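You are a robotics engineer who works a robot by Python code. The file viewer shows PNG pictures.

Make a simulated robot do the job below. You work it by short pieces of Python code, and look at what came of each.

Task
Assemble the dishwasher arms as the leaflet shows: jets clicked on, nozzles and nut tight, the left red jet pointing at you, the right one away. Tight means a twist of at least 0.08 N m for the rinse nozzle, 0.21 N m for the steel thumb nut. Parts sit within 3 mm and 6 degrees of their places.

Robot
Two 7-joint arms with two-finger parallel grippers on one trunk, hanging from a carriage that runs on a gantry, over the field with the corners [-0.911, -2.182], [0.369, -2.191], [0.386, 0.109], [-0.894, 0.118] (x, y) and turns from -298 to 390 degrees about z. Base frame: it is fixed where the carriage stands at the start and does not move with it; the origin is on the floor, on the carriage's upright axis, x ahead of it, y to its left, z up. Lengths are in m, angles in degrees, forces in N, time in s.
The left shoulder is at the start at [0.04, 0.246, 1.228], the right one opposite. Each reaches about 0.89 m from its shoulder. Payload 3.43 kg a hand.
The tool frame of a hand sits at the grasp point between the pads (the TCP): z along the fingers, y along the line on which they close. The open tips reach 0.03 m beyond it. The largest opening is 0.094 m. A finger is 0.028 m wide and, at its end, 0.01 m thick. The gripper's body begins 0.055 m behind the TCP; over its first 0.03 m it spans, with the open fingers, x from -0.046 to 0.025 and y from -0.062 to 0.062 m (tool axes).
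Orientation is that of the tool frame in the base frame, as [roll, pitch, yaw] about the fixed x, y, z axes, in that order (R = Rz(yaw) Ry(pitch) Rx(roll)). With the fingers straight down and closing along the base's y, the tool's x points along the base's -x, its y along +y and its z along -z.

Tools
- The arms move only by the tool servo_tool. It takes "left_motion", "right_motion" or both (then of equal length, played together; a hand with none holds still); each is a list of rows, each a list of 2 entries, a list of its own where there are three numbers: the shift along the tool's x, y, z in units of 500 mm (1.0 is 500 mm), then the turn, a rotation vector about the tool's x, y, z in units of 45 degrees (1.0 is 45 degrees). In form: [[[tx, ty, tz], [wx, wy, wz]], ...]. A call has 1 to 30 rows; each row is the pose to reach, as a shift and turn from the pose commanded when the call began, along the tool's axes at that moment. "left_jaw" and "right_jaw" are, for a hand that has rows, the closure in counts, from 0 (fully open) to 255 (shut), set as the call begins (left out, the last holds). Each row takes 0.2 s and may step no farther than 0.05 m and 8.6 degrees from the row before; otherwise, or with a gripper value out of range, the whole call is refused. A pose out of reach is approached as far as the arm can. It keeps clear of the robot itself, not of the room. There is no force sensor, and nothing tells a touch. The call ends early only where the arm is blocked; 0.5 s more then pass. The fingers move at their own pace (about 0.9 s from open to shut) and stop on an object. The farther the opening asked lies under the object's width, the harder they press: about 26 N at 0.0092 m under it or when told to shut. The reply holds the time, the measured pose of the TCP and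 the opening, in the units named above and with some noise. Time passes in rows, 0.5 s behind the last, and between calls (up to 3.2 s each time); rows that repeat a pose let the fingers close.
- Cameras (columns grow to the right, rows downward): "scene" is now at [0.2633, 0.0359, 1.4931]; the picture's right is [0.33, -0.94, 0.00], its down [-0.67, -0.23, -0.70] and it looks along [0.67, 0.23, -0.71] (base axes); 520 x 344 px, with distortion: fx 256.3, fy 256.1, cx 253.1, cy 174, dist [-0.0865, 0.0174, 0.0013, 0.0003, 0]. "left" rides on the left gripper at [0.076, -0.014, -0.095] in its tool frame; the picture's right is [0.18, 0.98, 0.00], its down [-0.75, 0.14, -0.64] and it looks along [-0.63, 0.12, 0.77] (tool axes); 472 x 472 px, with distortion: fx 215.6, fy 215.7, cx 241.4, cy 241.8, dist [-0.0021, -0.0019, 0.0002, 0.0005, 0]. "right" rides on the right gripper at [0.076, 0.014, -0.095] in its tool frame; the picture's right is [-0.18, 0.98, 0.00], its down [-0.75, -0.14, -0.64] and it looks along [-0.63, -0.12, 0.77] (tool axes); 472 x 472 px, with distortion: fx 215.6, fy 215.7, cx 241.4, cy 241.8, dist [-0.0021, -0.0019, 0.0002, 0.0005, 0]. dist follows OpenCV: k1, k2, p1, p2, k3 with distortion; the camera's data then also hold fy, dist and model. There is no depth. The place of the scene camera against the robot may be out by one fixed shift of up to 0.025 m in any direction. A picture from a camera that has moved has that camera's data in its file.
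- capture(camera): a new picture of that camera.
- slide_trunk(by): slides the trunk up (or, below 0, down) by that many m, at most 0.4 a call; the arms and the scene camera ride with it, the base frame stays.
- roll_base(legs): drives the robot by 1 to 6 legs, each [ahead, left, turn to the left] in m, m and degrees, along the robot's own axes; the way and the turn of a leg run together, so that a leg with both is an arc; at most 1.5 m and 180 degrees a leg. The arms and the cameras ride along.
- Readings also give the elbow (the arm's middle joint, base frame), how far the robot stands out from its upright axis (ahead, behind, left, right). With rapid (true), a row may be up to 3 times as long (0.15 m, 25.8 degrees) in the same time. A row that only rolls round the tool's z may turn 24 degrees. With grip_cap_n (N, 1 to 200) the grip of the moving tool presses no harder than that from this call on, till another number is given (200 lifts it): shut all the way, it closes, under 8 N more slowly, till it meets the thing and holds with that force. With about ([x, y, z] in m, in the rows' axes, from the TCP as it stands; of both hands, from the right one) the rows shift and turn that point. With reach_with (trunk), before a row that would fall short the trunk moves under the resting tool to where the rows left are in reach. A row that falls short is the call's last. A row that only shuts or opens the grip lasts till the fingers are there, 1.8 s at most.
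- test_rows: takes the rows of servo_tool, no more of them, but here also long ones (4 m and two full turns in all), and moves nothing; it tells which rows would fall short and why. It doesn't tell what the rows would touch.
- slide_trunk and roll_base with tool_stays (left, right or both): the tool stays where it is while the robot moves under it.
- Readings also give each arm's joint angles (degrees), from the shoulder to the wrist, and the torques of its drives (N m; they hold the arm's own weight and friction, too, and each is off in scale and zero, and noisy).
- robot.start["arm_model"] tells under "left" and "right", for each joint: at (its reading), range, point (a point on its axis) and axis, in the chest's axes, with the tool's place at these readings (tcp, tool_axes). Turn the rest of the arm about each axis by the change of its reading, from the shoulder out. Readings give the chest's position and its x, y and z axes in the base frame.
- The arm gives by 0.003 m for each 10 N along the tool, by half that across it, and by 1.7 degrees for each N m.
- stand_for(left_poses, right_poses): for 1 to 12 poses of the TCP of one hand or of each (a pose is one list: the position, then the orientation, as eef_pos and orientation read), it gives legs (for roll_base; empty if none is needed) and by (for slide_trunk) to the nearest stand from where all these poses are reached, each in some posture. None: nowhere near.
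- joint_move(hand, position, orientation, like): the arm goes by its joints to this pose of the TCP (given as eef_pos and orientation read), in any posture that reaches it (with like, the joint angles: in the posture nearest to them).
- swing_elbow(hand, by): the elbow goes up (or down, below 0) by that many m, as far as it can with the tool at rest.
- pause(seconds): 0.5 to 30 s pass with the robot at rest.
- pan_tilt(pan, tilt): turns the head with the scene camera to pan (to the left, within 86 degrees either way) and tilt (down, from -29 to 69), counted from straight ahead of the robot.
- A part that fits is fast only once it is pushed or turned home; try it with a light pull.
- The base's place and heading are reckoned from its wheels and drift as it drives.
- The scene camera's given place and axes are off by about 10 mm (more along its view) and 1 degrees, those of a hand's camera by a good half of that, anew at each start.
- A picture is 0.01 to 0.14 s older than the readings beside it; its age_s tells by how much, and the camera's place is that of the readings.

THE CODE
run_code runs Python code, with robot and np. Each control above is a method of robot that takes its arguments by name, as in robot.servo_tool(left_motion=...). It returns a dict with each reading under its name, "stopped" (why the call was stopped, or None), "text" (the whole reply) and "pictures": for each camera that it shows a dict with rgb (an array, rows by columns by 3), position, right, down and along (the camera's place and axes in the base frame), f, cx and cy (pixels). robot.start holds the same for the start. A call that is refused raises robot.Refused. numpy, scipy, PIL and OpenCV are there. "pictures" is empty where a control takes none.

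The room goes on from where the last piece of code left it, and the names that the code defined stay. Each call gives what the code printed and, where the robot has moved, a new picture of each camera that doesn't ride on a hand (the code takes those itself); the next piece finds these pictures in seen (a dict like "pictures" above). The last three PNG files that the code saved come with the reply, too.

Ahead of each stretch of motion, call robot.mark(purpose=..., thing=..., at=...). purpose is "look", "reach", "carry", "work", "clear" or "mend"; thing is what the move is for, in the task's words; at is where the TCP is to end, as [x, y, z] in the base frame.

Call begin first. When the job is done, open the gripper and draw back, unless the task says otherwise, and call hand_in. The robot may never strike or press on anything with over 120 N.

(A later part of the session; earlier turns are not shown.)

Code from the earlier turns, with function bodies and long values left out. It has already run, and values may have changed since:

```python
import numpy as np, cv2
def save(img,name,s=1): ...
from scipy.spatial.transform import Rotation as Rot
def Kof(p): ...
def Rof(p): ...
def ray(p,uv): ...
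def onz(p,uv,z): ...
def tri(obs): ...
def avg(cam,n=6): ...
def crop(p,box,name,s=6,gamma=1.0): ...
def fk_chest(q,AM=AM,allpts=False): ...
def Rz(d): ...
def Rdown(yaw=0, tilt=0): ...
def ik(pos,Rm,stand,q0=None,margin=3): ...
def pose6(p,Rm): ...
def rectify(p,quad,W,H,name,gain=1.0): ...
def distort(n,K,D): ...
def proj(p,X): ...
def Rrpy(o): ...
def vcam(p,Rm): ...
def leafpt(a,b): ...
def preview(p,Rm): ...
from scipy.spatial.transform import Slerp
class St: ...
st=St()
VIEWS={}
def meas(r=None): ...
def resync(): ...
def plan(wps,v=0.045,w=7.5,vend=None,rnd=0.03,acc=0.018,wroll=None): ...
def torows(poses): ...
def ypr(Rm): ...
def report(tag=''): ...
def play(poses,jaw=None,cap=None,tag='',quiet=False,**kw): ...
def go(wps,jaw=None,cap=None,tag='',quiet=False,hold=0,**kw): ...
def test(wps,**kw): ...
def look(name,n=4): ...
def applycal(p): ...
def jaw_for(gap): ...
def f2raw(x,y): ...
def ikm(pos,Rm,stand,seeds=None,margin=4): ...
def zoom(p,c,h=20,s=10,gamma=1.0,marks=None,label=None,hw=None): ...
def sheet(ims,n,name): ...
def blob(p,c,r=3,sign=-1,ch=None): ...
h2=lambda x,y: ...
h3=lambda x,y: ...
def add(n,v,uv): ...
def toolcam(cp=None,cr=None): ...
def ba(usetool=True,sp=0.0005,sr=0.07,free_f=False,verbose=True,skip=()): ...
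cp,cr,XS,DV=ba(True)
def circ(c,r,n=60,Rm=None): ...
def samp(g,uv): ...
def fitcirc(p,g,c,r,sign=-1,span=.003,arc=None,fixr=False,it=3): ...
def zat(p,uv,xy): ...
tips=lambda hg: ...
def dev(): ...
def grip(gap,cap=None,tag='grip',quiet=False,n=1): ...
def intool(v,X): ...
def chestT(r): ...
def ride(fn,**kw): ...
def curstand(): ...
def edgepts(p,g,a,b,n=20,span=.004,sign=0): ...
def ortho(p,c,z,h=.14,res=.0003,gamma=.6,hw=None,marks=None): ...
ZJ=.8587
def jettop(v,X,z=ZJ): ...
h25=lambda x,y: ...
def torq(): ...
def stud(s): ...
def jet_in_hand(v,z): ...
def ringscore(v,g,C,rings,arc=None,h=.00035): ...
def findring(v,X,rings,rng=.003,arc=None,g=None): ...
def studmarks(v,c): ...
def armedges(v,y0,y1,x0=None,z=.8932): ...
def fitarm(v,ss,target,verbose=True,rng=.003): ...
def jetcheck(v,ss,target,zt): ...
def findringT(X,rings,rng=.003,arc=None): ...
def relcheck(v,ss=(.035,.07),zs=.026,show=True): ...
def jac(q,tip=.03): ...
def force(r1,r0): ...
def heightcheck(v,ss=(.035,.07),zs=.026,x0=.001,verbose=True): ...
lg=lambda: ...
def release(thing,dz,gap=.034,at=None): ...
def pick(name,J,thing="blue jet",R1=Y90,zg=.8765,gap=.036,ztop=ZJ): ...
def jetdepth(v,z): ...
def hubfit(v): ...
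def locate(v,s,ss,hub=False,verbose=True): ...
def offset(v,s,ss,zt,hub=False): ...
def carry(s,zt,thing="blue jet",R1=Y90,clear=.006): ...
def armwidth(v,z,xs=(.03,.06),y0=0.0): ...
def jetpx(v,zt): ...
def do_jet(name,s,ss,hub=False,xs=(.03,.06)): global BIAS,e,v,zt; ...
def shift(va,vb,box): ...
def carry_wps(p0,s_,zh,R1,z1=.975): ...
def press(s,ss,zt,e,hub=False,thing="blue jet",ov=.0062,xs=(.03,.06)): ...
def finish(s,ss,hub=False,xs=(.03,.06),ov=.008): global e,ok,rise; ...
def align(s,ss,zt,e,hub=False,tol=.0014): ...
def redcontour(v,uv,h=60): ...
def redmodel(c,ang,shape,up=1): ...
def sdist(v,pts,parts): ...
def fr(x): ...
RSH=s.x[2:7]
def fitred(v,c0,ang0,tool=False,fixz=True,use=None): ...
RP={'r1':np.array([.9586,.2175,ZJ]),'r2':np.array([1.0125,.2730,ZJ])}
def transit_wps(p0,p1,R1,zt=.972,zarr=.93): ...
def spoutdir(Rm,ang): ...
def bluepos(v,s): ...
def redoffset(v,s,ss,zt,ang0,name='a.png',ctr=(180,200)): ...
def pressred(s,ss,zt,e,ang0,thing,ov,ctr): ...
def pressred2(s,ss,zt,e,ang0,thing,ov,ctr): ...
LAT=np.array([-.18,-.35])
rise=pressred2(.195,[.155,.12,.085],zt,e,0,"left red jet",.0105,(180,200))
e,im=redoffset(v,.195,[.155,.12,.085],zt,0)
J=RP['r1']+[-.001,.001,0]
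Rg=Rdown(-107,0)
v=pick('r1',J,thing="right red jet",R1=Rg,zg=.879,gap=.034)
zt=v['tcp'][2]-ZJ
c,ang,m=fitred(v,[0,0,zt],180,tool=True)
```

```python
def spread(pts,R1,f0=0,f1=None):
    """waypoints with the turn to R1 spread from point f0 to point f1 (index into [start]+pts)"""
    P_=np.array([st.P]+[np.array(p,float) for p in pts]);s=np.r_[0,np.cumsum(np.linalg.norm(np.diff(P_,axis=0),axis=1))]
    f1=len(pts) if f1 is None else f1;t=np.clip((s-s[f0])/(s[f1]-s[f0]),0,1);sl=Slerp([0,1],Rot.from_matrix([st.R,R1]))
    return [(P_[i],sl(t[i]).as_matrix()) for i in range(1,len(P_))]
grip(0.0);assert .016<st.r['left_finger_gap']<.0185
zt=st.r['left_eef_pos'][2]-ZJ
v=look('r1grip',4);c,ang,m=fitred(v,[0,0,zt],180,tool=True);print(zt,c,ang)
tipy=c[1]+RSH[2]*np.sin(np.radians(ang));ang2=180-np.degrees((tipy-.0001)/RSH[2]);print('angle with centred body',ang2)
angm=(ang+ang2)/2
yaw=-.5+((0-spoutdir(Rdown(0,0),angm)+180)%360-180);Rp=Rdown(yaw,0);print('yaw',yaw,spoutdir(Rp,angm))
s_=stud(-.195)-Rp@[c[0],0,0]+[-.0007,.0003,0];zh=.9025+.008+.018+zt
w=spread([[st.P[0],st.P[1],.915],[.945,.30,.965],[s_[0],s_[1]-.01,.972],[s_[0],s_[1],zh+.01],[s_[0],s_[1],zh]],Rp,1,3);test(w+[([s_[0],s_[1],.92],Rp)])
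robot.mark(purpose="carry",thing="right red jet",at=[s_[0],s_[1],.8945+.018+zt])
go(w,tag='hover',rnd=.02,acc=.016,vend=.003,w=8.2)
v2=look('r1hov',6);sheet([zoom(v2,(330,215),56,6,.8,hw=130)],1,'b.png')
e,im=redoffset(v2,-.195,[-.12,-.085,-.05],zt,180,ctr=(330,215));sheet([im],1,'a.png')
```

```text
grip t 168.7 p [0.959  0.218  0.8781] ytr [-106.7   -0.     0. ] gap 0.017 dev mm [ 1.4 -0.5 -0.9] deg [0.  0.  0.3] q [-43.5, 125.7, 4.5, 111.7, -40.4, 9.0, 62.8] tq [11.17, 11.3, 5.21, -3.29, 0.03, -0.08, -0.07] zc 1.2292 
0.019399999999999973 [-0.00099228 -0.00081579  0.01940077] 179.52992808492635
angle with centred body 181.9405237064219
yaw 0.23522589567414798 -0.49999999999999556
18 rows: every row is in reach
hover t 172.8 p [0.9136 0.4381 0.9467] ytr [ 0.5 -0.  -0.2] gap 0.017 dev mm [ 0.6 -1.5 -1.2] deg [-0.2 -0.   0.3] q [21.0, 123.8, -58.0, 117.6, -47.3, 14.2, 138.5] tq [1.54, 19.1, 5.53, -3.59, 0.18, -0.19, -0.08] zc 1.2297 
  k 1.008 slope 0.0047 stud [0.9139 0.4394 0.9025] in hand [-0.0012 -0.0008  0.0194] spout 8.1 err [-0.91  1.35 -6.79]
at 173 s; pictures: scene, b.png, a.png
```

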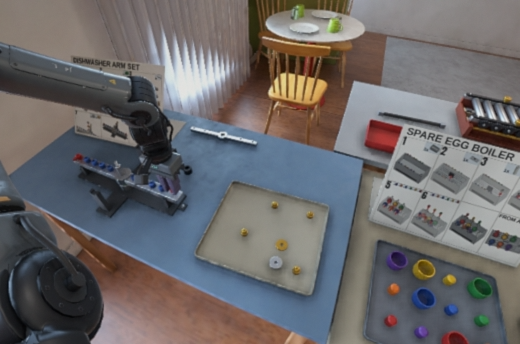

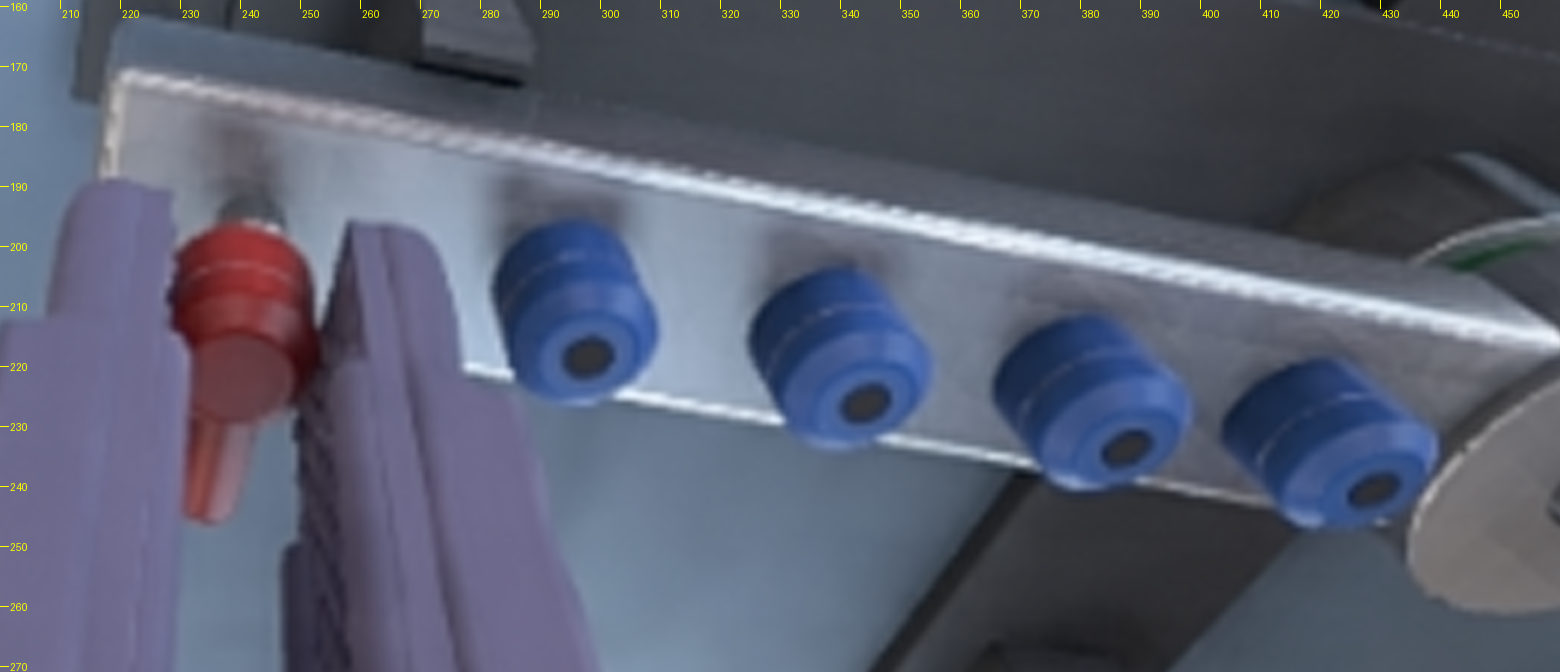

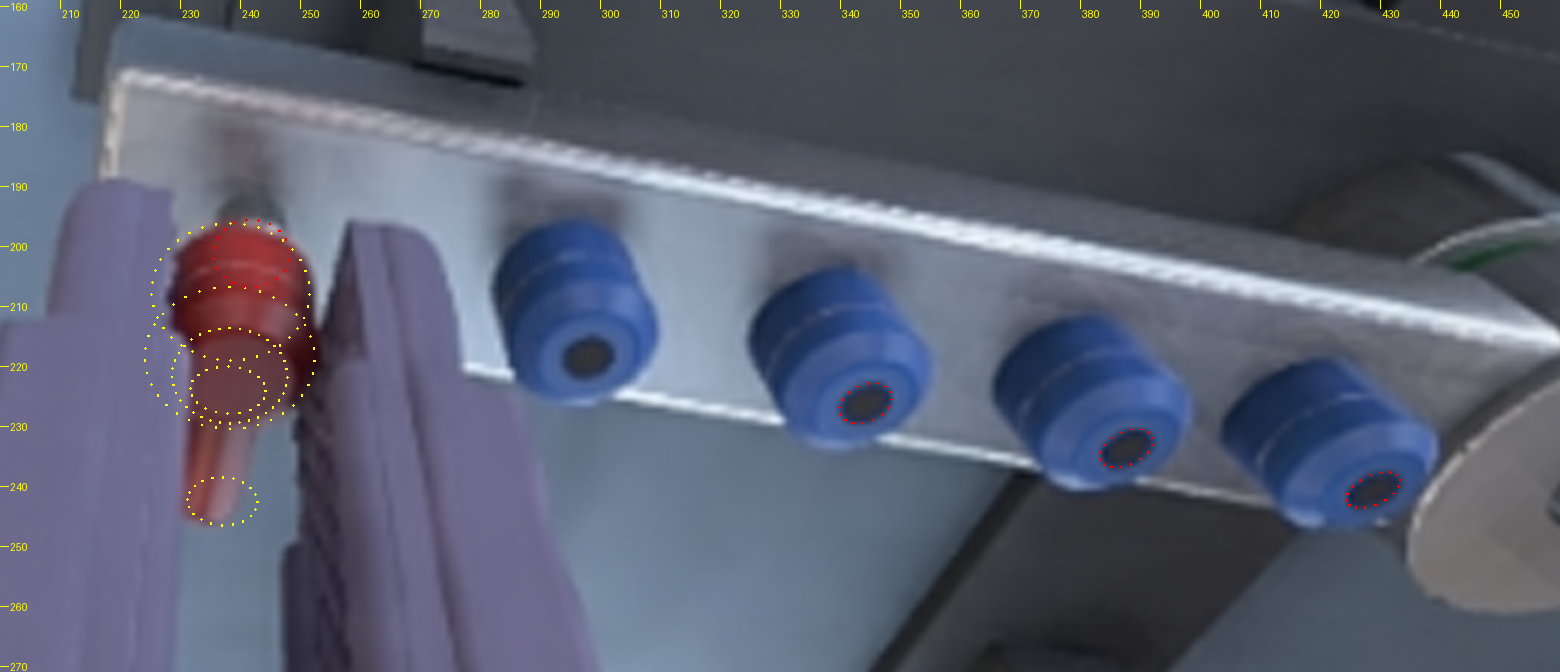

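```python
T=toolcam()
for a_ in(178,180,182,184):
    P_=redmodel(np.array([-.001,.0001,zt]),np.radians(a_),RSH,-1)[1][20:];print(a_,proj(T,P_)[:,0].max().round(1),end='; ')
f=v2['f32'];print((f[240:244,228:246,0]-f[240:244,228:246,2]).mean(0).round(0))
SS=[-.155,-.12,-.085,-.05]
e,im=redoffset(v2,-.195,SS,zt,180,ctr=(330,215))
go([(st.P+[e[0]*.75,e[1]*.75,-.004],st.R)],tag='align',v=.005,acc=.006,vend=.003)
v=look('r1al',4);e,im=redoffset(v,-.195,SS,zt,180,ctr=(330,215))
assert np.hypot(*e[:2])<.0014
LAT=np.array([-.35,-.05])
rise=pressred2(-.195,SS,zt,e,180,"right red jet",.0065,(330,215))
```

```text
178 241.2; 180 240.1; 182 239.0; 184 237.9; [-37. -30.  -8.  26.  53.  62.  56.  43.  29.  19.  11.   1. -15. -29. -37. -40. -40. -40.]
  k 1.0082 slope 0.0031 stud [0.914  0.4394 0.9025] in hand [-0.0012 -0.0008  0.0194] spout 8.1 err [-0.72  1.33 -6.77]
align t 173.3 p [0.9134 0.4401 0.9429] ytr [ 0.5 -0.1 -0.2] gap 0.017 dev mm [ 0.9 -0.5 -1. ] deg [-0.2  0.1  0.3] q [20.9, 123.4, -58.6, 117.3, -47.0, 13.9, 138.2] tq [1.59, 18.99, 5.65, -3.54, 0.13, -0.18, -0.1] zc 1.2297 
  k 1.0115 slope 0.0087 stud [0.9145 0.4398 0.9029] in hand [-0.0009 -0.001   0.0194] spout 8.4 err [ 0.25 -0.25 -2.6 ]
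press t 174.3 p [0.9125 0.4378 0.9324] ytr [ 0.5  0.1 -0.1] gap 0.017 dev mm [ 2.1 -2.3  5.4] deg [-0.1 -0.1  0.3] q [20.7, 122.2, -59.5, 117.2, -46.1, 12.4, 138.2] tq [-1.11, 14.34, 2.46, -3.26, 0.03, -0.64, -0.14] zc 1.2292 
  F [  1.4   1.6 -15.4]
  k 1.0113 slope 0.0101 stud [0.9137 0.4377 0.9028] in hand [-0.0008 -0.0006  0.0194] spout 7.2 err [ 0.35 -0.17  7.75]
ease t 174.8 p [0.9125 0.4377 0.9324] ytr [ 0.5  0.  -0.1] gap 0.017 dev mm [-0.2 -2.7  0.6] deg [-0.1 -0.   0.3] q [20.7, 122.2, -59.3, 116.9, -46.4, 12.6, 138.1] tq [0.31, 17.22, 5.03, -3.74, 0.15, -0.15, -0.14] zc 1.2298 
  F [ 0.2 -0.  -4. ]
  k 1.0125 slope 0.0095 stud [0.9137 0.4377 0.9029] in hand [-0.0008 -0.0006  0.0194] spout 6.4 err [ 0.35 -0.19  7.89]
pull t 176.1 p [0.9131 0.4383 0.9355] ytr [ 0.5  0.  -0.1] gap 0.018 dev mm [ 0.4 -2.1 -1.9] deg [-0.1 -0.   0.3] q [20.8, 122.6, -59.2, 117.1, -46.5, 12.9, 138.1] tq [1.61, 19.74, 6.51, -3.67, 0.06, 0.06, -0.07] zc 1.23 
  k 1.0254 slope 0.0053 stud [0.9153 0.4389 0.9044] in hand [-0.0006 -0.0007  0.0194] spout 5.8 err [1.57 0.6  6.27]
  F [-0.9 -0.5  3.8] rose 3.1 blue px [array([-0.04, -0.25]), array([-0.3 , -0.44]), array([-0.79, -0.69]), array([-1.24, -0.95])] red px (np.float64(0.0), np.float64(0.0), 0.99)
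at 176 s; pictures: scene, a.png
```

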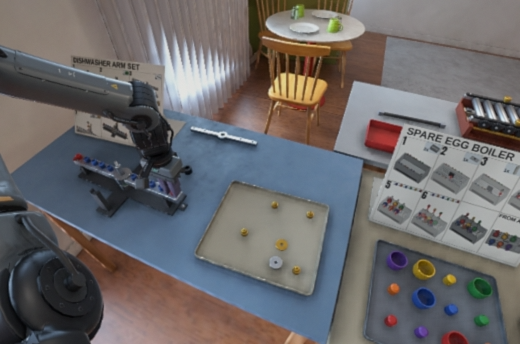

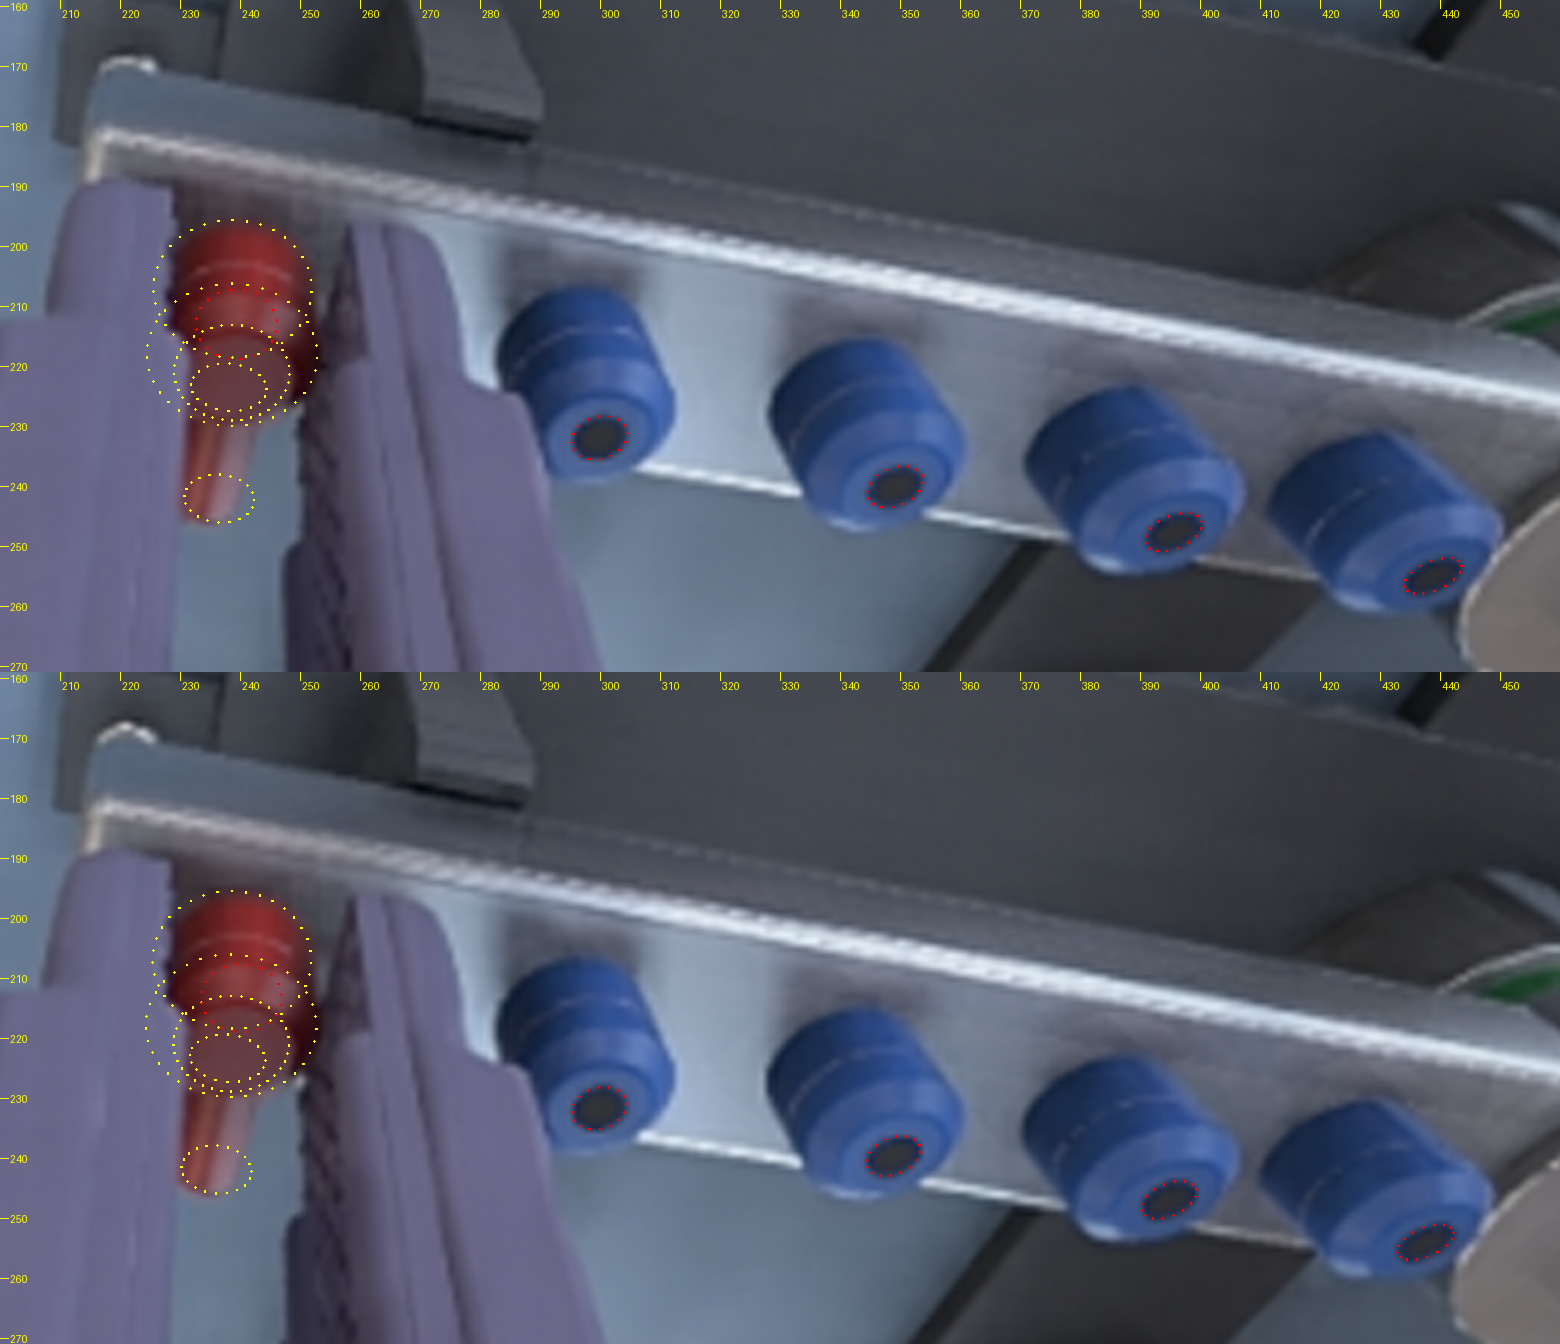

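```python
release("right red jet",rise+.0007,gap=.027)
v=look('r1done',4)
SP=XS['black']+[-.0015,-.0015,0];print(SP)
Rg=Rdown(0,0)
w=[([st.P[0],st.P[1],.972],st.R),([SP[0]-.02,SP[1]-.005,.965],Rg),([SP[0],SP[1],.925],Rg),([SP[0],SP[1],.90],Rg)]
test(w+[([SP[0],SP[1],.875],Rg)])
robot.mark(purpose="reach",thing="black spacer",at=[SP[0],SP[1],.875])
go(w,jaw=jaw_for(.044),tag='over spacer',rnd=.024,acc=.016,vend=.004)
V=look('sp1',5);g=V['f32'].mean(2)
ci=fitcirc(V,g,SP,.0085,1,.0035);print(ci)
m=[(proj(T,P_),'yellow') for P_ in redmodel(np.array([-.0008,.0001,zt]),np.radians(181),RSH,-1)]
sheet([zoom(v,(240,215),40,10,.8,m),zoom(V,(240,195),40,10,.6,[proj(V,circ(ci[0],ci[1]))])],2,'a.png')
```

```text
[1.04516966 0.48430759 0.857602  ]
7 rows: every row is in reach
over spacer t 179.6 p [1.045  0.4834 0.8985] ytr [-0.1 -0.2  0. ] gap 0.0436 dev mm [-0.2 -0.9 -1.5] deg [ 0.   0.2 -0.1] q [-6.1, 105.2, -30.2, 80.2, -56.3, 20.8, 121.0] tq [5.62, 24.49, 6.12, -4.32, 0.13, -0.14, -0.07] zc 1.2297 
(array([1.0435848 , 0.48512439, 0.857602  ]), np.float64(0.008590788842936087), 0.06473443524410855)
at 180 s; pictures: scene, a.png
```

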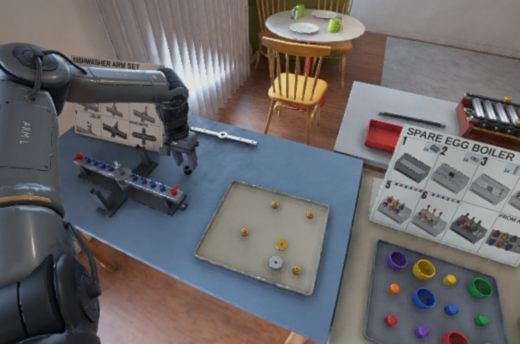

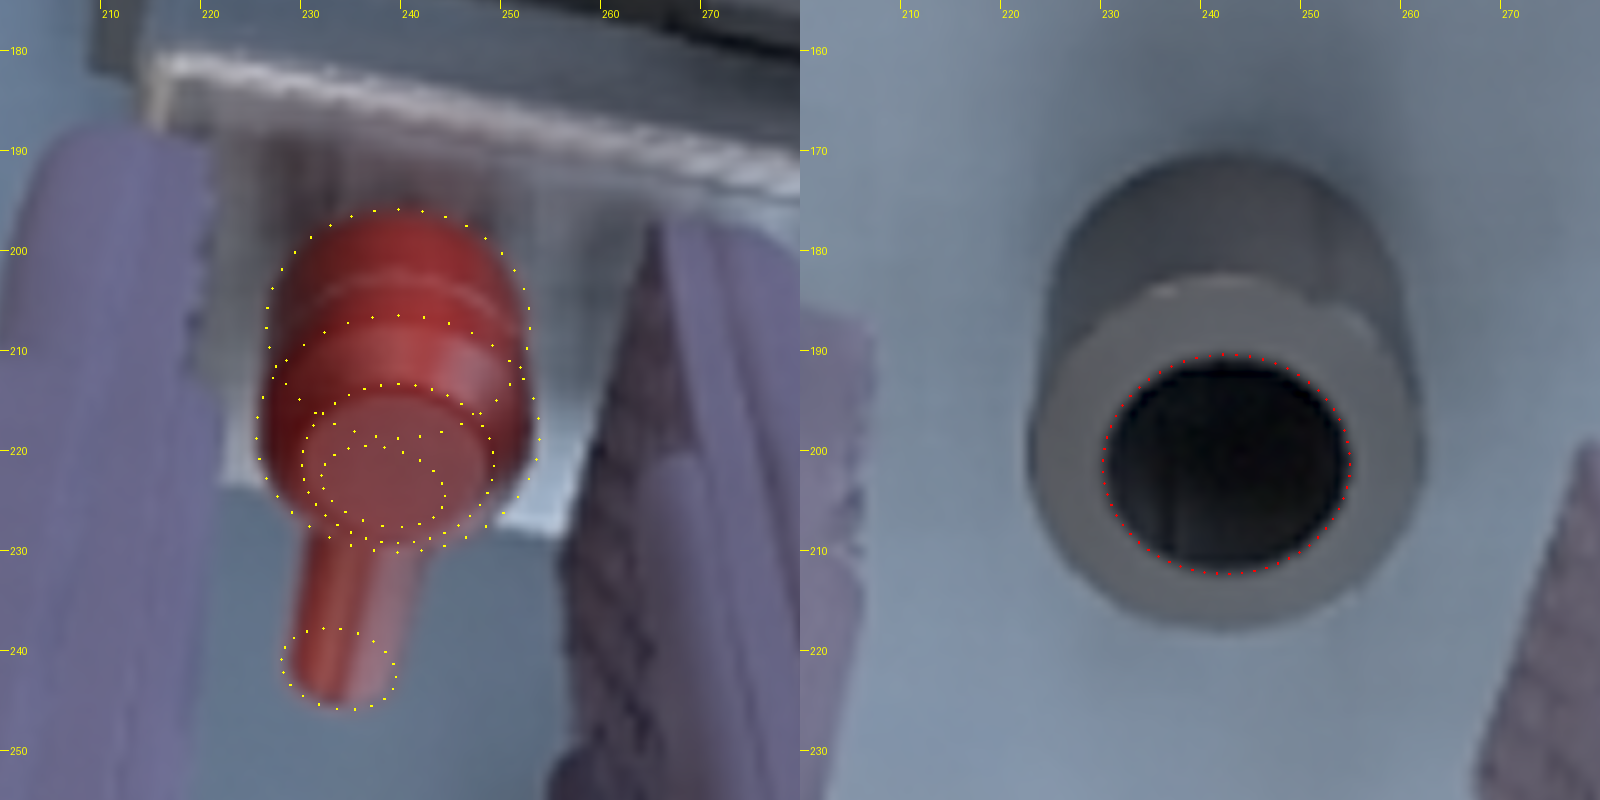

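```python
go([(st.P+[ci[0][0]-V['tcp'][0],ci[0][1]-V['tcp'][1],0]*np.array([.75,.75,0])+[0,0,.877-st.P[2]],st.R)],tag='down',v=.015,acc=.01,vend=.004)
grip(0.0);assert .024<st.r['left_finger_gap']<.03
zt=st.r['left_eef_pos'][2]-.8580
v=look('spgrip',3);T=toolcam();cw,rw,er=fitcirc(T,v['f32'].mean(2),[0,0,zt],.0086,1,.003);print(cw,rw,er)
HUB=np.array([.9163,.6340]);s_=np.r_[HUB,0]-st.R@[cw[0],cw[1],0]+[-.0007,.0003,0]
w=[([st.P[0],st.P[1],.94],st.R),([.99,.53,1.015],st.R),([s_[0]+.003,s_[1]-.012,1.022],st.R),([s_[0],s_[1],1.003],st.R)]
robot.mark(purpose="carry",thing="black spacer",at=[s_[0],s_[1],.934])
go(w,tag='over spindle',rnd=.024,acc=.016,vend=.003)
V=look('sp2',5)
def hubfit2(v,arc,z=.8975):
    return fitcirc(v,v['f32'].mean(2),np.r_[HUB,z],.026,-1,.004,arc=arc)
c,rr,er=hubfit2(V,lambda a:(abs(a-180)<48));c2,rr2,er2=fitcirc(V,V['f32'].mean(2),c,.0261,-1,.002,arc=lambda a:(abs(a-180)<48),fixr=True);print(c,rr,er,c2)
bs=np.array([bluepos(V,q)[0] for q in(-.12,-.085,-.05,.05,.085,.12)]);print(bs.round(4))
sheet([zoom(V,(240,195),56,6,.7,[proj(V,circ(c2,rr2)),(proj(V,circ([c2[0],c2[1],.938],.008)),'yellow')]+[proj(V,circ(x,.003,16)) for x in bs],hw=130)],1,'a.png')
```

```text
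down t 180.7 p [1.0458 0.485  0.8762] ytr [-0.1 -0.2  0.1] gap 0.0436 dev mm [ 1.7 -0.6 -0.8] deg [ 0.1  0.2 -0.1] q [-8.7, 102.0, -27.9, 78.3, -56.0, 18.6, 119.8] tq [5.52, 24.1, 6.22, -4.1, 0.16, 0.02, -0.06] zc 1.2297 
grip t 181.7 p [1.0459 0.4851 0.8763] ytr [-0.1 -0.1  0.1] gap 0.0263 dev mm [ 1.8 -0.5 -0.7] deg [ 0.1  0.1 -0.1] q [-8.7, 102.0, -27.9, 78.3, -56.0, 18.6, 119.8] tq [5.08, 23.83, 6.16, -4.34, 0.05, -0.07, -0.08] zc 1.2297 
[-0.0004571   0.00034387  0.0183    ] 0.008748716849985334 0.7090284493667416
over spindle t 183.9 p [0.9172 0.633  1.0028] ytr [-0.1 -0.1  0. ] gap 0.0253 dev mm [ 2.1 -1.  -0.2] deg [ 0.   0.1 -0.1] q [25.2, 130.1, -75.6, 93.0, -44.6, 33.4, 110.7] tq [-1.99, 21.73, 4.83, -6.32, 0.17, -0.19, -0.11] zc 1.2293 
[0.91858308 0.633532   0.8975    ] 0.026428689178625682 0.14953603426882586 [0.91821931 0.6334819  0.8975    ]
[[0.9172 0.5122 0.9117]
 [0.9176 0.5476 0.9117]
 [0.9179 0.5829 0.9117]
 [0.9189 0.6838 0.9117]
 [0.9193 0.7191 0.9117]
 [0.9196 0.7542 0.9117]]
at 184 s; pictures: scene, a.png
```

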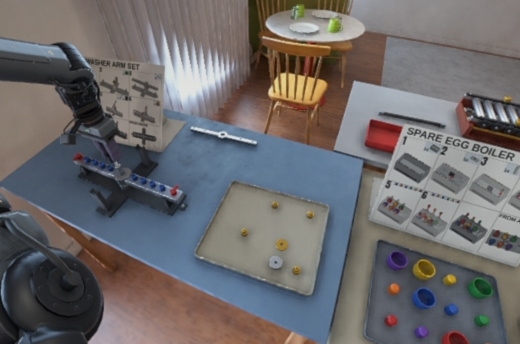

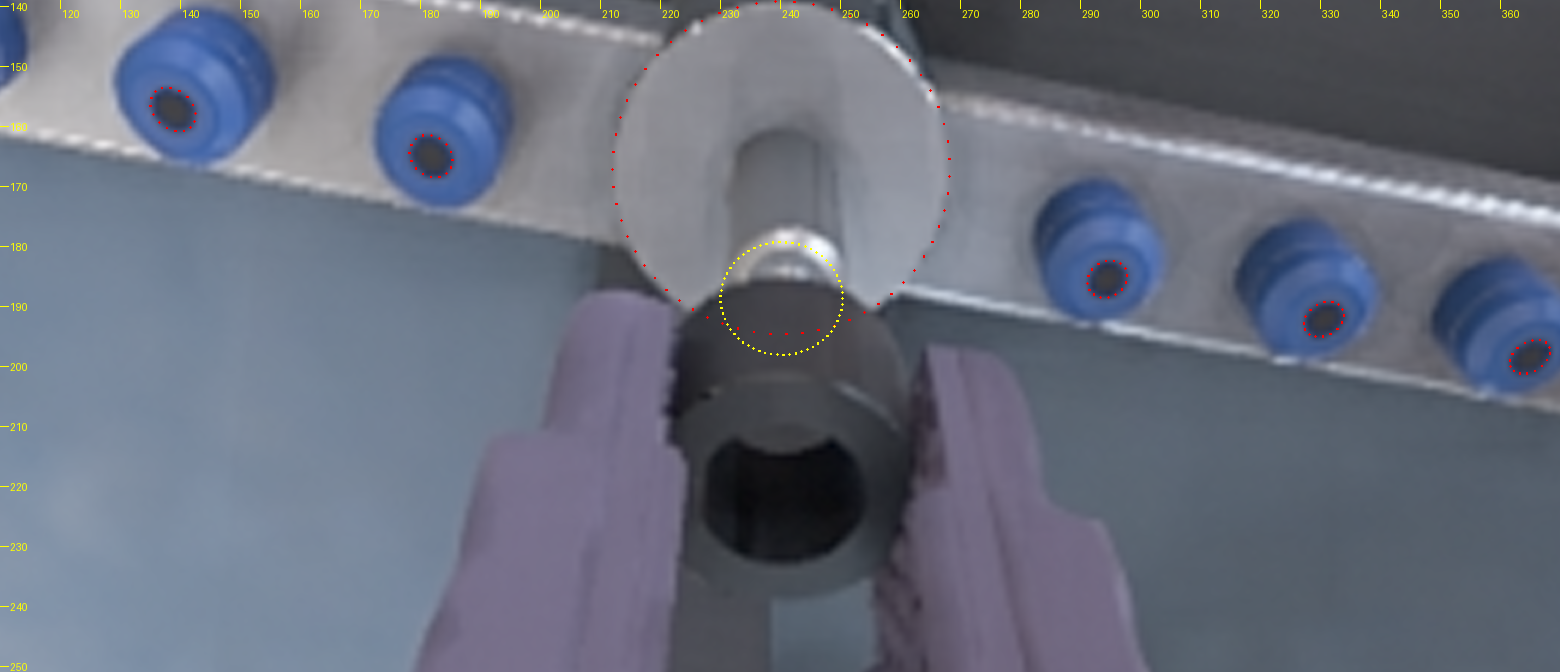

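```python
g=V['f32'].mean(2)
cw,rw,er=fitcirc(T,g,[0,0,zt],.0086,1,.002,arc=lambda a:(a>60)&(a<300));print('hole',cw,rw,er)
cb,rb,er=fitcirc(T,g,[0,0,zt+.0195],.0138,1,.002,arc=lambda a:(a<25)|(a>335),fixr=True);print('bottom',cb,rb,er)
def spindlefit(v,arc=lambda a:abs(a-180)<70,z=.936,c=None,k=1.0):
    return fitcirc(v,v['f32'].mean(2),np.r_[HUB if c is None else c,z],.008,1,.002,arc=arc,fixr=True)
for nm in('hub4','hub1','stand1'):
    vv=VIEWS[nm];fl=fitcirc(vv,vv['f32'].mean(2),[.9171,.6345,.869],.024,-1,.004,arc=lambda a:(a>40)&(a<280))
    print(nm,fl[0].round(4),[ (z,fitcirc(vv,vv['f32'].mean(2),[fl[0][0],fl[0][1],z],.008,-1,.002,arc=lambda a:abs(a-165)<70)[:2]) for z in(.934,.936)])
print('now',fitcirc(V,g,[.9175,.6333,.936],.008,-1,.002,arc=lambda a:abs(a-180)<60,fixr=True))
print('hole now',V['tcp']+V['Rt']@cw)
```

```text
hole [ 0.00027498 -0.00031457  0.0183    ] 0.00930404087735357 0.5758008942937873
bottom [0.00131556 0.00049745 0.0378    ] 0.0138 0.796734745424655
hub4 [0.9154 0.633  0.869 ] [(0.934, (array([0.91640737, 0.6329953 , 0.934     ]), np.float64(0.00793239250691307))), (0.936, (array([0.91553524, 0.63324998, 0.936     ]), np.float64(0.007861737370013144)))]
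hub1 [0.9174 0.6335 0.869 ] [(0.934, (array([0.91819982, 0.63346877, 0.934     ]), np.float64(0.007933771393989578))), (0.936, (array([0.91736453, 0.6337481 , 0.936     ]), np.float64(0.007843975358968152)))]
stand1 [0.9171 0.6352 0.869 ] [(0.934, (array([0.91790445, 0.63544877, 0.934     ]), np.float64(0.007732316469157726))), (0.936, (array([0.91703638, 0.63541815, 0.936     ]), np.float64(0.00765488735612513)))]
now (array([0.91732014, 0.63425921, 0.936     ]), 0.008, 0.23041732955647004)
hole now [0.91689253 0.63268597 0.98450051]
at 184 s; pictures: none, as the robot has not moved
```

```python
c1=onz(T,(240.6,221.0),zt);c2_=onz(T,(240.8,185.3),zt+.0195);print(c1,c2_-[.0138,0,0])
c1=np.array([c1[0],c1[1],zt])
sheet([zoom(V,(241,210),34,14,.4,[proj(T,circ(c1,.0086,40)),proj(T,circ(c1,.0138,40)),(proj(T,circ(c1+[0,0,.0195],.0138,40)),'yellow')])],1,'a.png')
```

```text
[0.000465   0.00037601 0.0183    ] [ 0.00080634 -0.00201778  0.0378    ]
at 184 s; pictures: a.png
```

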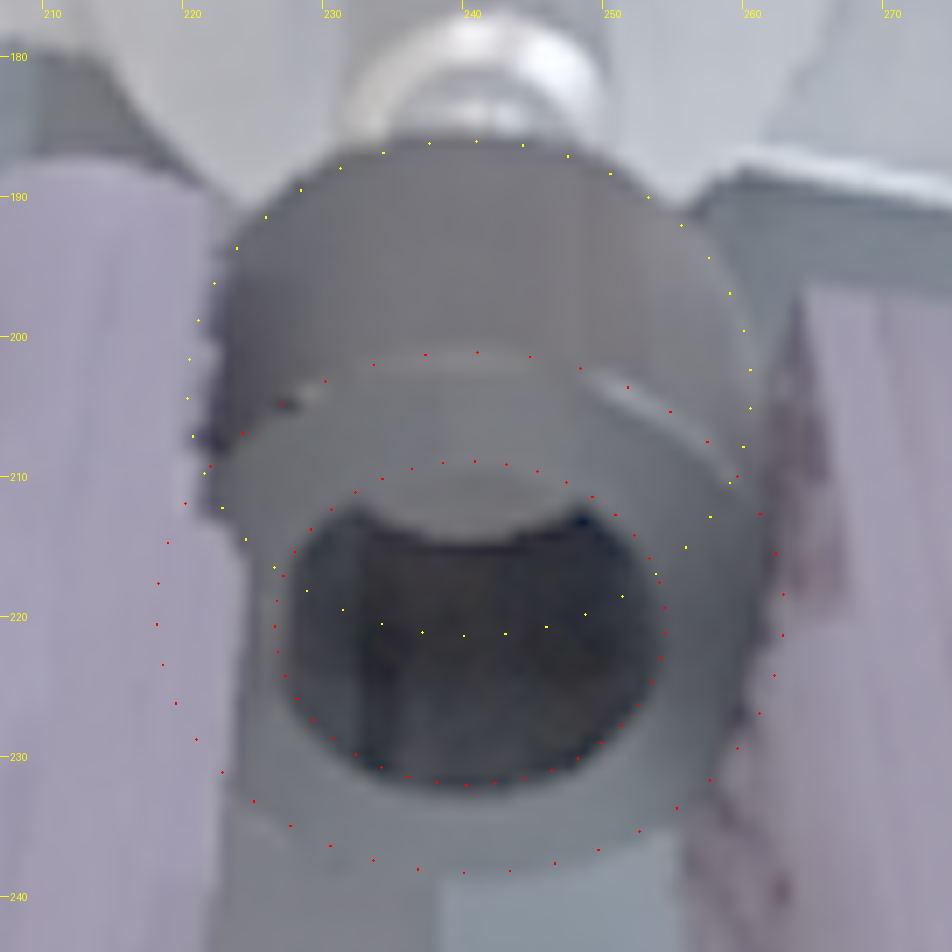

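```python
r0=lg();p=st.P+[0,.0004,0]
ps=plan([([p[0],p[1],.982],st.R)],v=.012,acc=.008,vend=.006);ps+=[(np.array([p[0],p[1],z]),st.R) for z in(.978,.974,.970,.965)]
play(ps,tag='thread');print(force(lg(),r0))
V=look('sp3',3)
if abs(dev()[2])<.003:
    go([([p[0],p[1],.9358],st.R)],tag='seat',v=.012,acc=.008,vend=.003);print(force(lg(),r0))
V2=look('sp4',3)
sheet([zoom(V,(241,210),50,8,.6),zoom(V2,(241,210),50,8,.6)],2,'a.png')
```

```text
thread t 185.9 p [0.9166 0.6331 0.9664] ytr [0.  0.1 0.2] gap 0.0253 dev mm [ 1.5 -1.3  1.4] deg [ 0.2 -0.1  0. ] q [26.9, 126.4, -78.9, 92.5, -42.2, 29.9, 111.5] tq [-2.87, 20.09, 4.24, -5.4, -0.23, 0.17, -0.05] zc 1.2293 
[-1.9 -1.  -1.8]
seat t 186.9 p [0.9161 0.6334 0.9388] ytr [ 0.  -0.   0.1] gap 0.0253 dev mm [ 1. -1.  3.] deg [0.1 0.  0. ] q [27.8, 123.3, -81.4, 91.5, -40.4, 27.9, 111.9] tq [-3.3, 18.13, 3.67, -4.44, -0.08, 0.08, -0.14] zc 1.2294 
[-1.3 -0.9 -6.7]
at 187 s; pictures: scene, a.png
```

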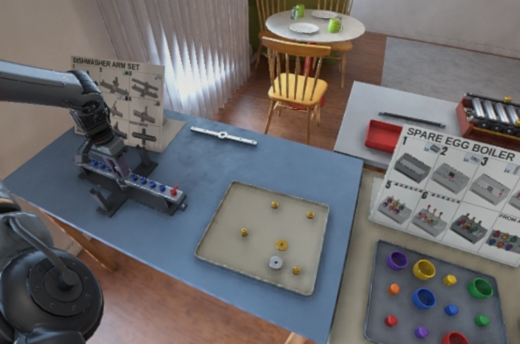

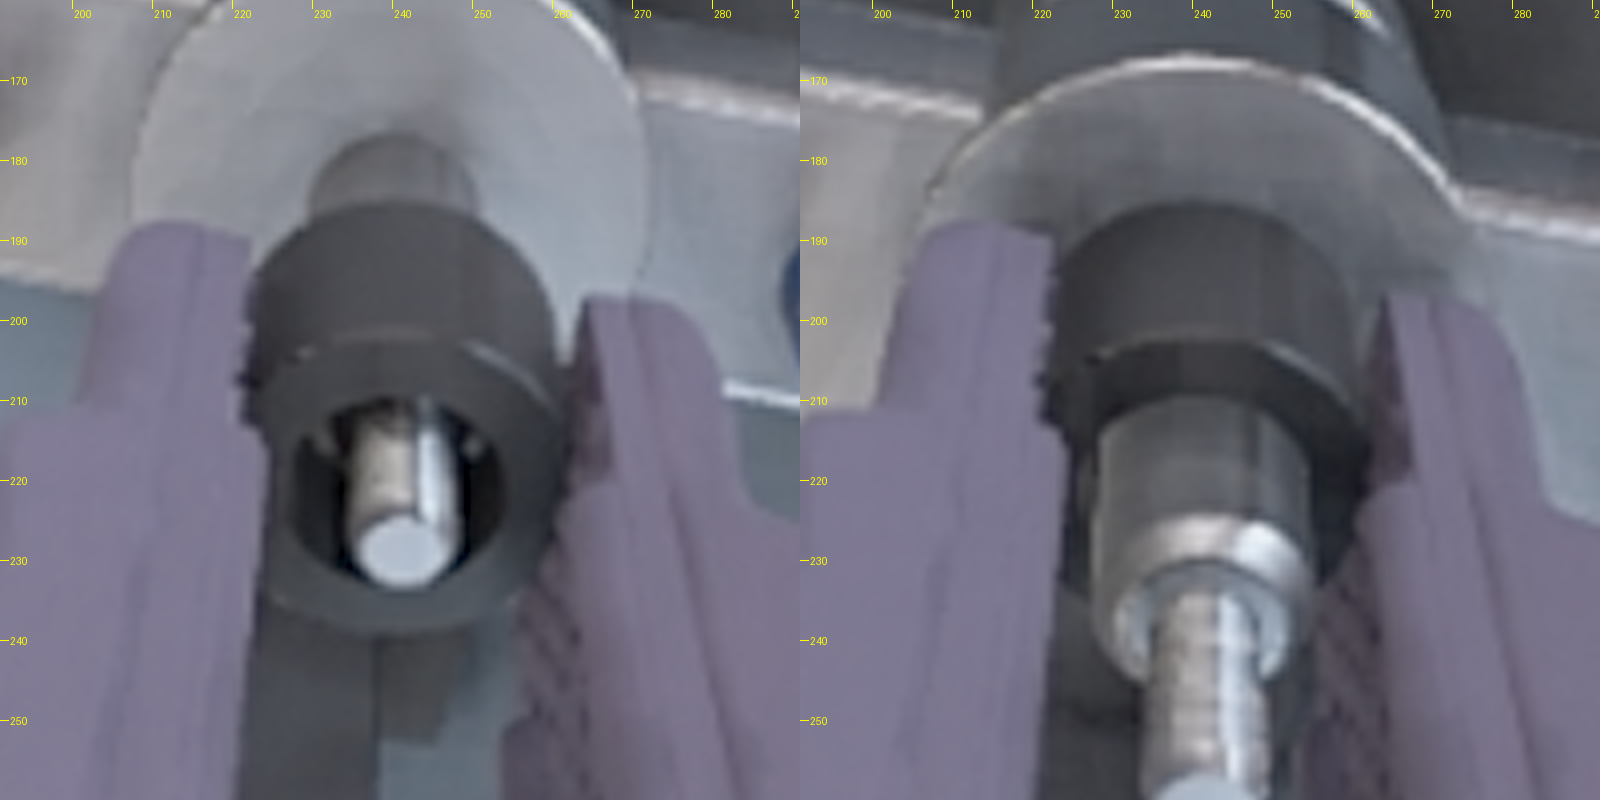

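```python
for z in(.038,.040,.042):
    a=onz(T,(239.5,167.0),z);b=onz(T,(240.3,185.2),z);print(z,a.round(4),b.round(4),(a-b).round(4))
bs=np.array([bluepos(V2,q)[0] for q in(-.085,-.05,.05,.085)]);k=np.polyfit([-.085,-.05,.05,.085],bs[:,1],1)[0];o=V2['position'];cc=o+(bs-o)/k
print(k,'blue top in tool',intool(V2,cc.mean(0)).round(4))
SA=np.array([1.2465,.4575,.8745]);Rs=Rdown(-88,0)
seeds=[[-60,120,5,40,-37,54,40],[20,130,-70,90,-40,35,110]]
for h in(-50,-55,-60,-65):
  for zc in(1.18,1.13,1.08):
    out=[]
    for n,p,Rm in[('short',SA,Rs),('up',SA+[-.01,0,.06],Rs),('hub',[.917,.634,1.02],Rdown(0)),('hublow',[.917,.634,.95],Rdown(0))]:
        q,er=ikm(p,Rm,(.373,.098,h,zc),seeds=seeds,margin=3);out.append(f"{n}:{er:.0f} {q.round(0)}" if n in('short','hub') else f"{n}:{er:.0f}")
    print(h,zc,out)
```

```text
0.038 [ 0.0261 -0.0049  0.038 ] [ 0.0145 -0.0023  0.038 ] [ 0.0116 -0.0026  0.    ]
0.04 [ 0.0254 -0.0048  0.04  ] [ 0.0136 -0.0022  0.04  ] [ 0.0118 -0.0026  0.    ]
0.042 [ 0.0246 -0.0047  0.042 ] [ 0.0127 -0.002   0.042 ] [ 0.0119 -0.0027  0.    ]
1.0103217535676483 blue top in tool [-0.      0.0001  0.0259]
-50 1.18 ['short:21 [-63. 112. -23.  37.  -3.  61.  70.]', 'up:0', 'hub:0 [ 44. 142. -87.  87. -62.  36.  95.]', 'hublow:0']
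-50 1.13 ['short:8 [-63. 113. -25.  30.   1.  69.  73.]', 'up:0', 'hub:0 [ 42. 144. -81.  83. -70.  39.  90.]', 'hublow:0']
-50 1.08 ['short:0 [-63. 113. -25.  22.  -1.  78.  72.]', 'up:0', 'hub:1 [ 40. 144. -75.  77. -81.  42.  82.]', 'hublow:0']
-55 1.18 ['short:12 [-63. 105. -26.  31.  -0.  64.  70.]', 'up:0', 'hub:3 [ 61. 144. -86.  78. -81.  26.  82.]', 'hublow:0']
-55 1.13 ['short:1 [-63. 105. -27.  24.   2.  73.  72.]', 'up:0', 'hub:9 [ 50. 144. -84.  74. -81.  35.  80.]', 'hublow:0']
-55 1.08 ['short:0 [-63. 108. -22.  18. -23.  80.  51.]', 'up:0', 'hub:14 [ 40. 144. -84.  69. -81.  46.  75.]', 'hublow:6']
-60 1.18 ['short:7 [-63.  98. -27.  25.   1.  68.  70.]', 'up:0', 'hub:0 [  21.  144. -121.   88.   -2.   51.  123.]', 'hublow:0']
-60 1.13 ['short:0 [-63.  99. -23.  18. -16.  75.  55.]', 'up:0', 'hub:20 [ 50. 144. -93.  66. -81.  41.  73.]', 'hublow:0']
-60 1.08 ['short:0 [-60. 101. -26.  13. -26.  82.  46.]', 'up:0', 'hub:20 [ 40. 144. -94.  62. -81.  52.  69.]', 'hublow:20']
-65 1.18 ['short:3 [  4.  86. -94.  10.   0.  75.  67.]', 'up:0', 'hub:0 [  25.  144. -132.   85.    3.   52.  125.]', 'hublow:0']
-65 1.13 ['short:0 [-63.  92. -24.  12. -15.  79.  54.]', 'up:0', 'hub:26 [  50.  144. -102.   57.  -81.   47.   67.]', 'hublow:0']
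-65 1.08 ['short:0 [-46.  94. -42.   7. -22.  85.  48.]', 'up:0', 'hub:22 [  42.  144. -105.   55.  -81.   57.   63.]', 'hublow:27']
at 187 s; pictures: none, as the robot has not moved
```

```python
robot.mark(purpose="clear",thing="black spacer",at=[.916,.634,1.02])
play([(st.P+[0,0,.001],st.R)]*2+plan([([st.P[0],st.P[1],1.02],st.R)],v=.04,acc=.016)[0:],jaw=jaw_for(.046),tag='clear') if False else None
grip(.046,quiet=True)
go([([st.P[0],st.P[1],1.02],st.R)],tag='up',v=.04,acc=.018)
V=look('sp5',4);save(V['rgb'][60:320],'a.png',3.2)
print(robot.stand_for(left_poses=[pose6(SA,Rs)])['text'])
print(robot.stand_for(left_poses=[pose6(SA,Rs),pose6([.917,.634,1.02],Rdown(0))])['text'])
print(robot.stand_for(left_poses=[pose6(SA+[0,0,-.003],Rs),pose6(SA+[0.004,0,0],Rs),pose6(SA+[0,0,.08],Rs)])['text'])
```

```text
up t 189.1 p [0.9177 0.6325 1.0197] ytr [0.  0.1 0.1] gap 0.0461 dev mm [ 2.6 -1.9 -0.3] deg [ 0.1 -0.1  0. ] q [24.2, 131.9, -74.1, 93.1, -45.3, 35.3, 110.5] tq [-3.18, 20.78, 5.27, -6.68, -0.01, 0.01, -0.15] zc 1.2294 
legs: None
by: None
legs: None
by: None
legs: None
by: None
at 189 s; pictures: scene, a.png
```

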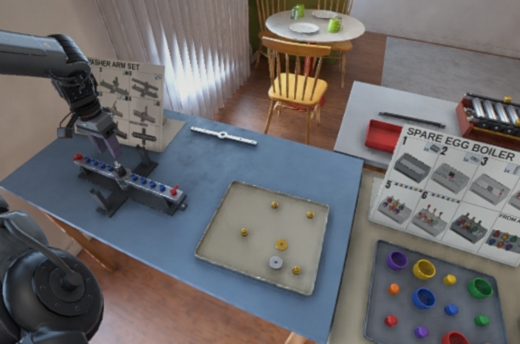

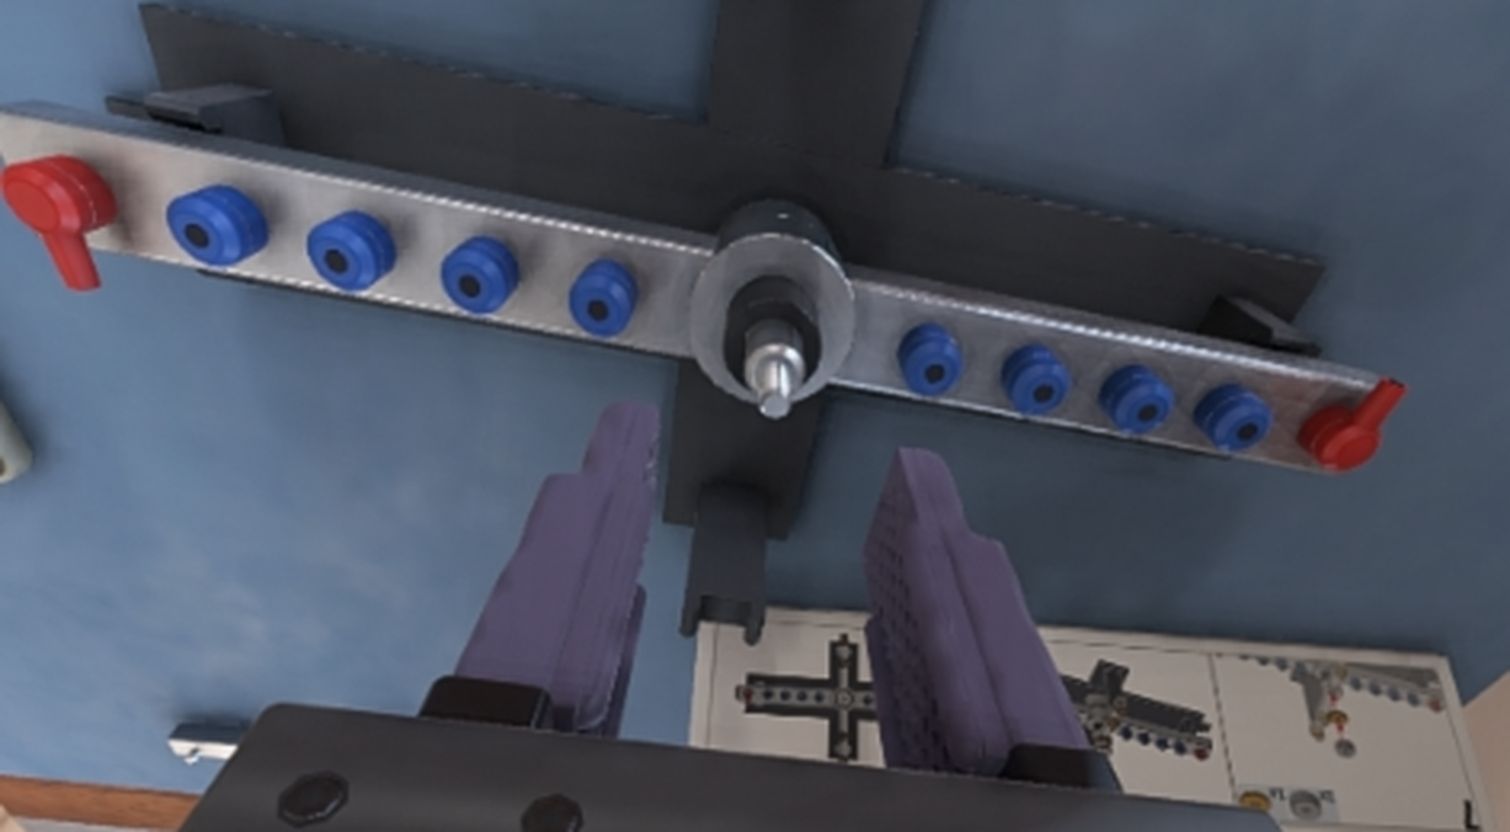

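```python
def lean(Rm,dirdeg,deg):
    ax=Rz(dirdeg)@[0,-1.,0];return Rot.from_rotvec(ax*np.radians(deg)).as_matrix()@Rm
for nm,Rm in[('out3',lean(Rs,2,3)),('out6',lean(Rs,2,6)),('out10',lean(Rs,2,10)),('C10',Rdown(-110,-10)),('C15',Rdown(-110,-15)),('B15',Rdown(-88,-15))]:
    p=SA+np.array([0,0,-.03])-Rm@[0,0,.03]
    print(nm,robot.stand_for(left_poses=[pose6(p,Rm)])['text'].replace('\n',' '))
for dx in(-.005,-.01,-.02,-.03):
    print(dx,robot.stand_for(left_poses=[pose6(SA+[dx,0,0],Rs)])['text'].replace('\n',' '))
for yw in(-70,-110,92):
    print(yw,robot.stand_for(left_poses=[pose6(SA,Rdown(yw))])['text'].replace('\n',' '))
print(robot.stand_for(right_poses=[pose6(SA,Rs)])['text'],robot.stand_for(right_poses=[pose6(SA,Rdown(92))])['text'])
```

```text
out3 legs: None by: None
out6 legs: None by: None
out10 legs: [[0.0, 0.0, -15.0]] by: -0.1
C10 legs: None by: None
C15 legs: [[0.0184, -0.0081, 0.0], [0.0, 0.0, -15.0]] by: -0.1
B15 legs: None by: None
-0.005 legs: None by: None
-0.01 legs: None by: None
-0.02 legs: None by: None
-0.03 legs: [[0.0184, -0.0081, 0.0], [0.0, 0.0, -15.0]] by: -0.2
-70 legs: None by: None
-110 legs: None by: None
92 legs: None by: None
legs: None
by: None legs: None
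by: None
at 189 s; pictures: scene
```

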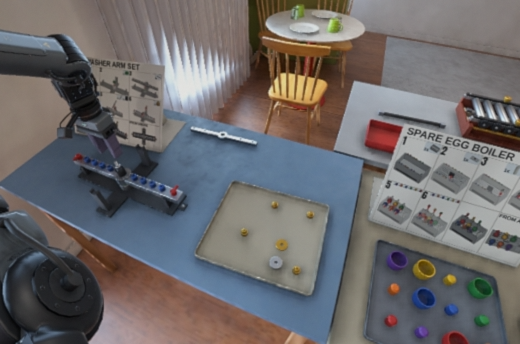

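```python
for h in(-52,-56,-60,-64):
  for zc in(1.15,1.11,1.07):
    out=[]
    for dx in(0,.006,.012):
        q,er=ikm(SA+[dx,0,0],Rs,(.382,.105,h,zc),seeds=[[-55,110,-15,35,-20,70,50]],margin=3);out.append(f"{er:.0f} {q.round(0)}" if dx==0 else f"{er:.0f}")
    print(h,zc,out)
```

```text
-52 1.15 ['1 [-63. 110. -26.  31.   0.  68.  72.]', '5', '10']
-52 1.11 ['0 [-58. 112. -22.  29. -23.  71.  52.]', '0', '2']
-52 1.07 ['0 [-52. 114. -28.  28. -27.  74.  49.]', '0', '0']
-56 1.15 ['0 [-60. 105. -21.  28. -21.  68.  52.]', '0', '4']
-56 1.11 ['0 [-52. 107. -28.  28. -29.  71.  45.]', '0', '0']
-56 1.07 ['0 [-47. 109. -33.  26. -34.  75.  41.]', '0', '0']
-60 1.15 ['0 [-55. 100. -25.  24. -28.  69.  45.]', '0', '1']
-60 1.11 ['0 [-51. 102. -28.  21. -37.  73.  37.]', '0', '0']
-60 1.07 ['0 [-50. 104. -32.  17. -41.  79.  33.]', '0', '0']
-64 1.15 ['0 [-58.  94. -23.  18. -32.  72.  40.]', '0', '0']
-64 1.11 ['0 [-57.  96. -25.  13. -39.  78.  33.]', '0', '0']
-64 1.07 ['0 [-57.  97. -29.   8. -41.  85.  32.]', '0', '0']
at 189 s; pictures: none, as the robot has not moved
```

```python
robot.mark(purpose="reach",thing="rinse arm",at=[1.2465,.4575,.8745])
ride(robot.roll_base,legs=[[0.001,0.011,-19]])
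resync()
w=[([SA[0]-.012,SA[1],1.07],Rs)]
test(w)
```

```text
ride t 190.8 p [1.0724 0.4317 1.0197] ytr [-19.1  -0.    0.1] gap 0.0461 dev mm [ 1.8 -2.6 -0.3] deg [ 0.1 -0.1 -0. ] q [24.1, 131.8, -74.1, 93.0, -45.4, 35.3, 110.5] tq [-2.0, 21.88, 4.79, -6.31, 0.12, -0.09, -0.1] zc 1.2304 
[0.384, 0.1022, -56.8] (0.3833, 0.1042, -57.00759978038011, 1.2304) None
11 rows: every row is in reach
at 191 s; pictures: scene
```

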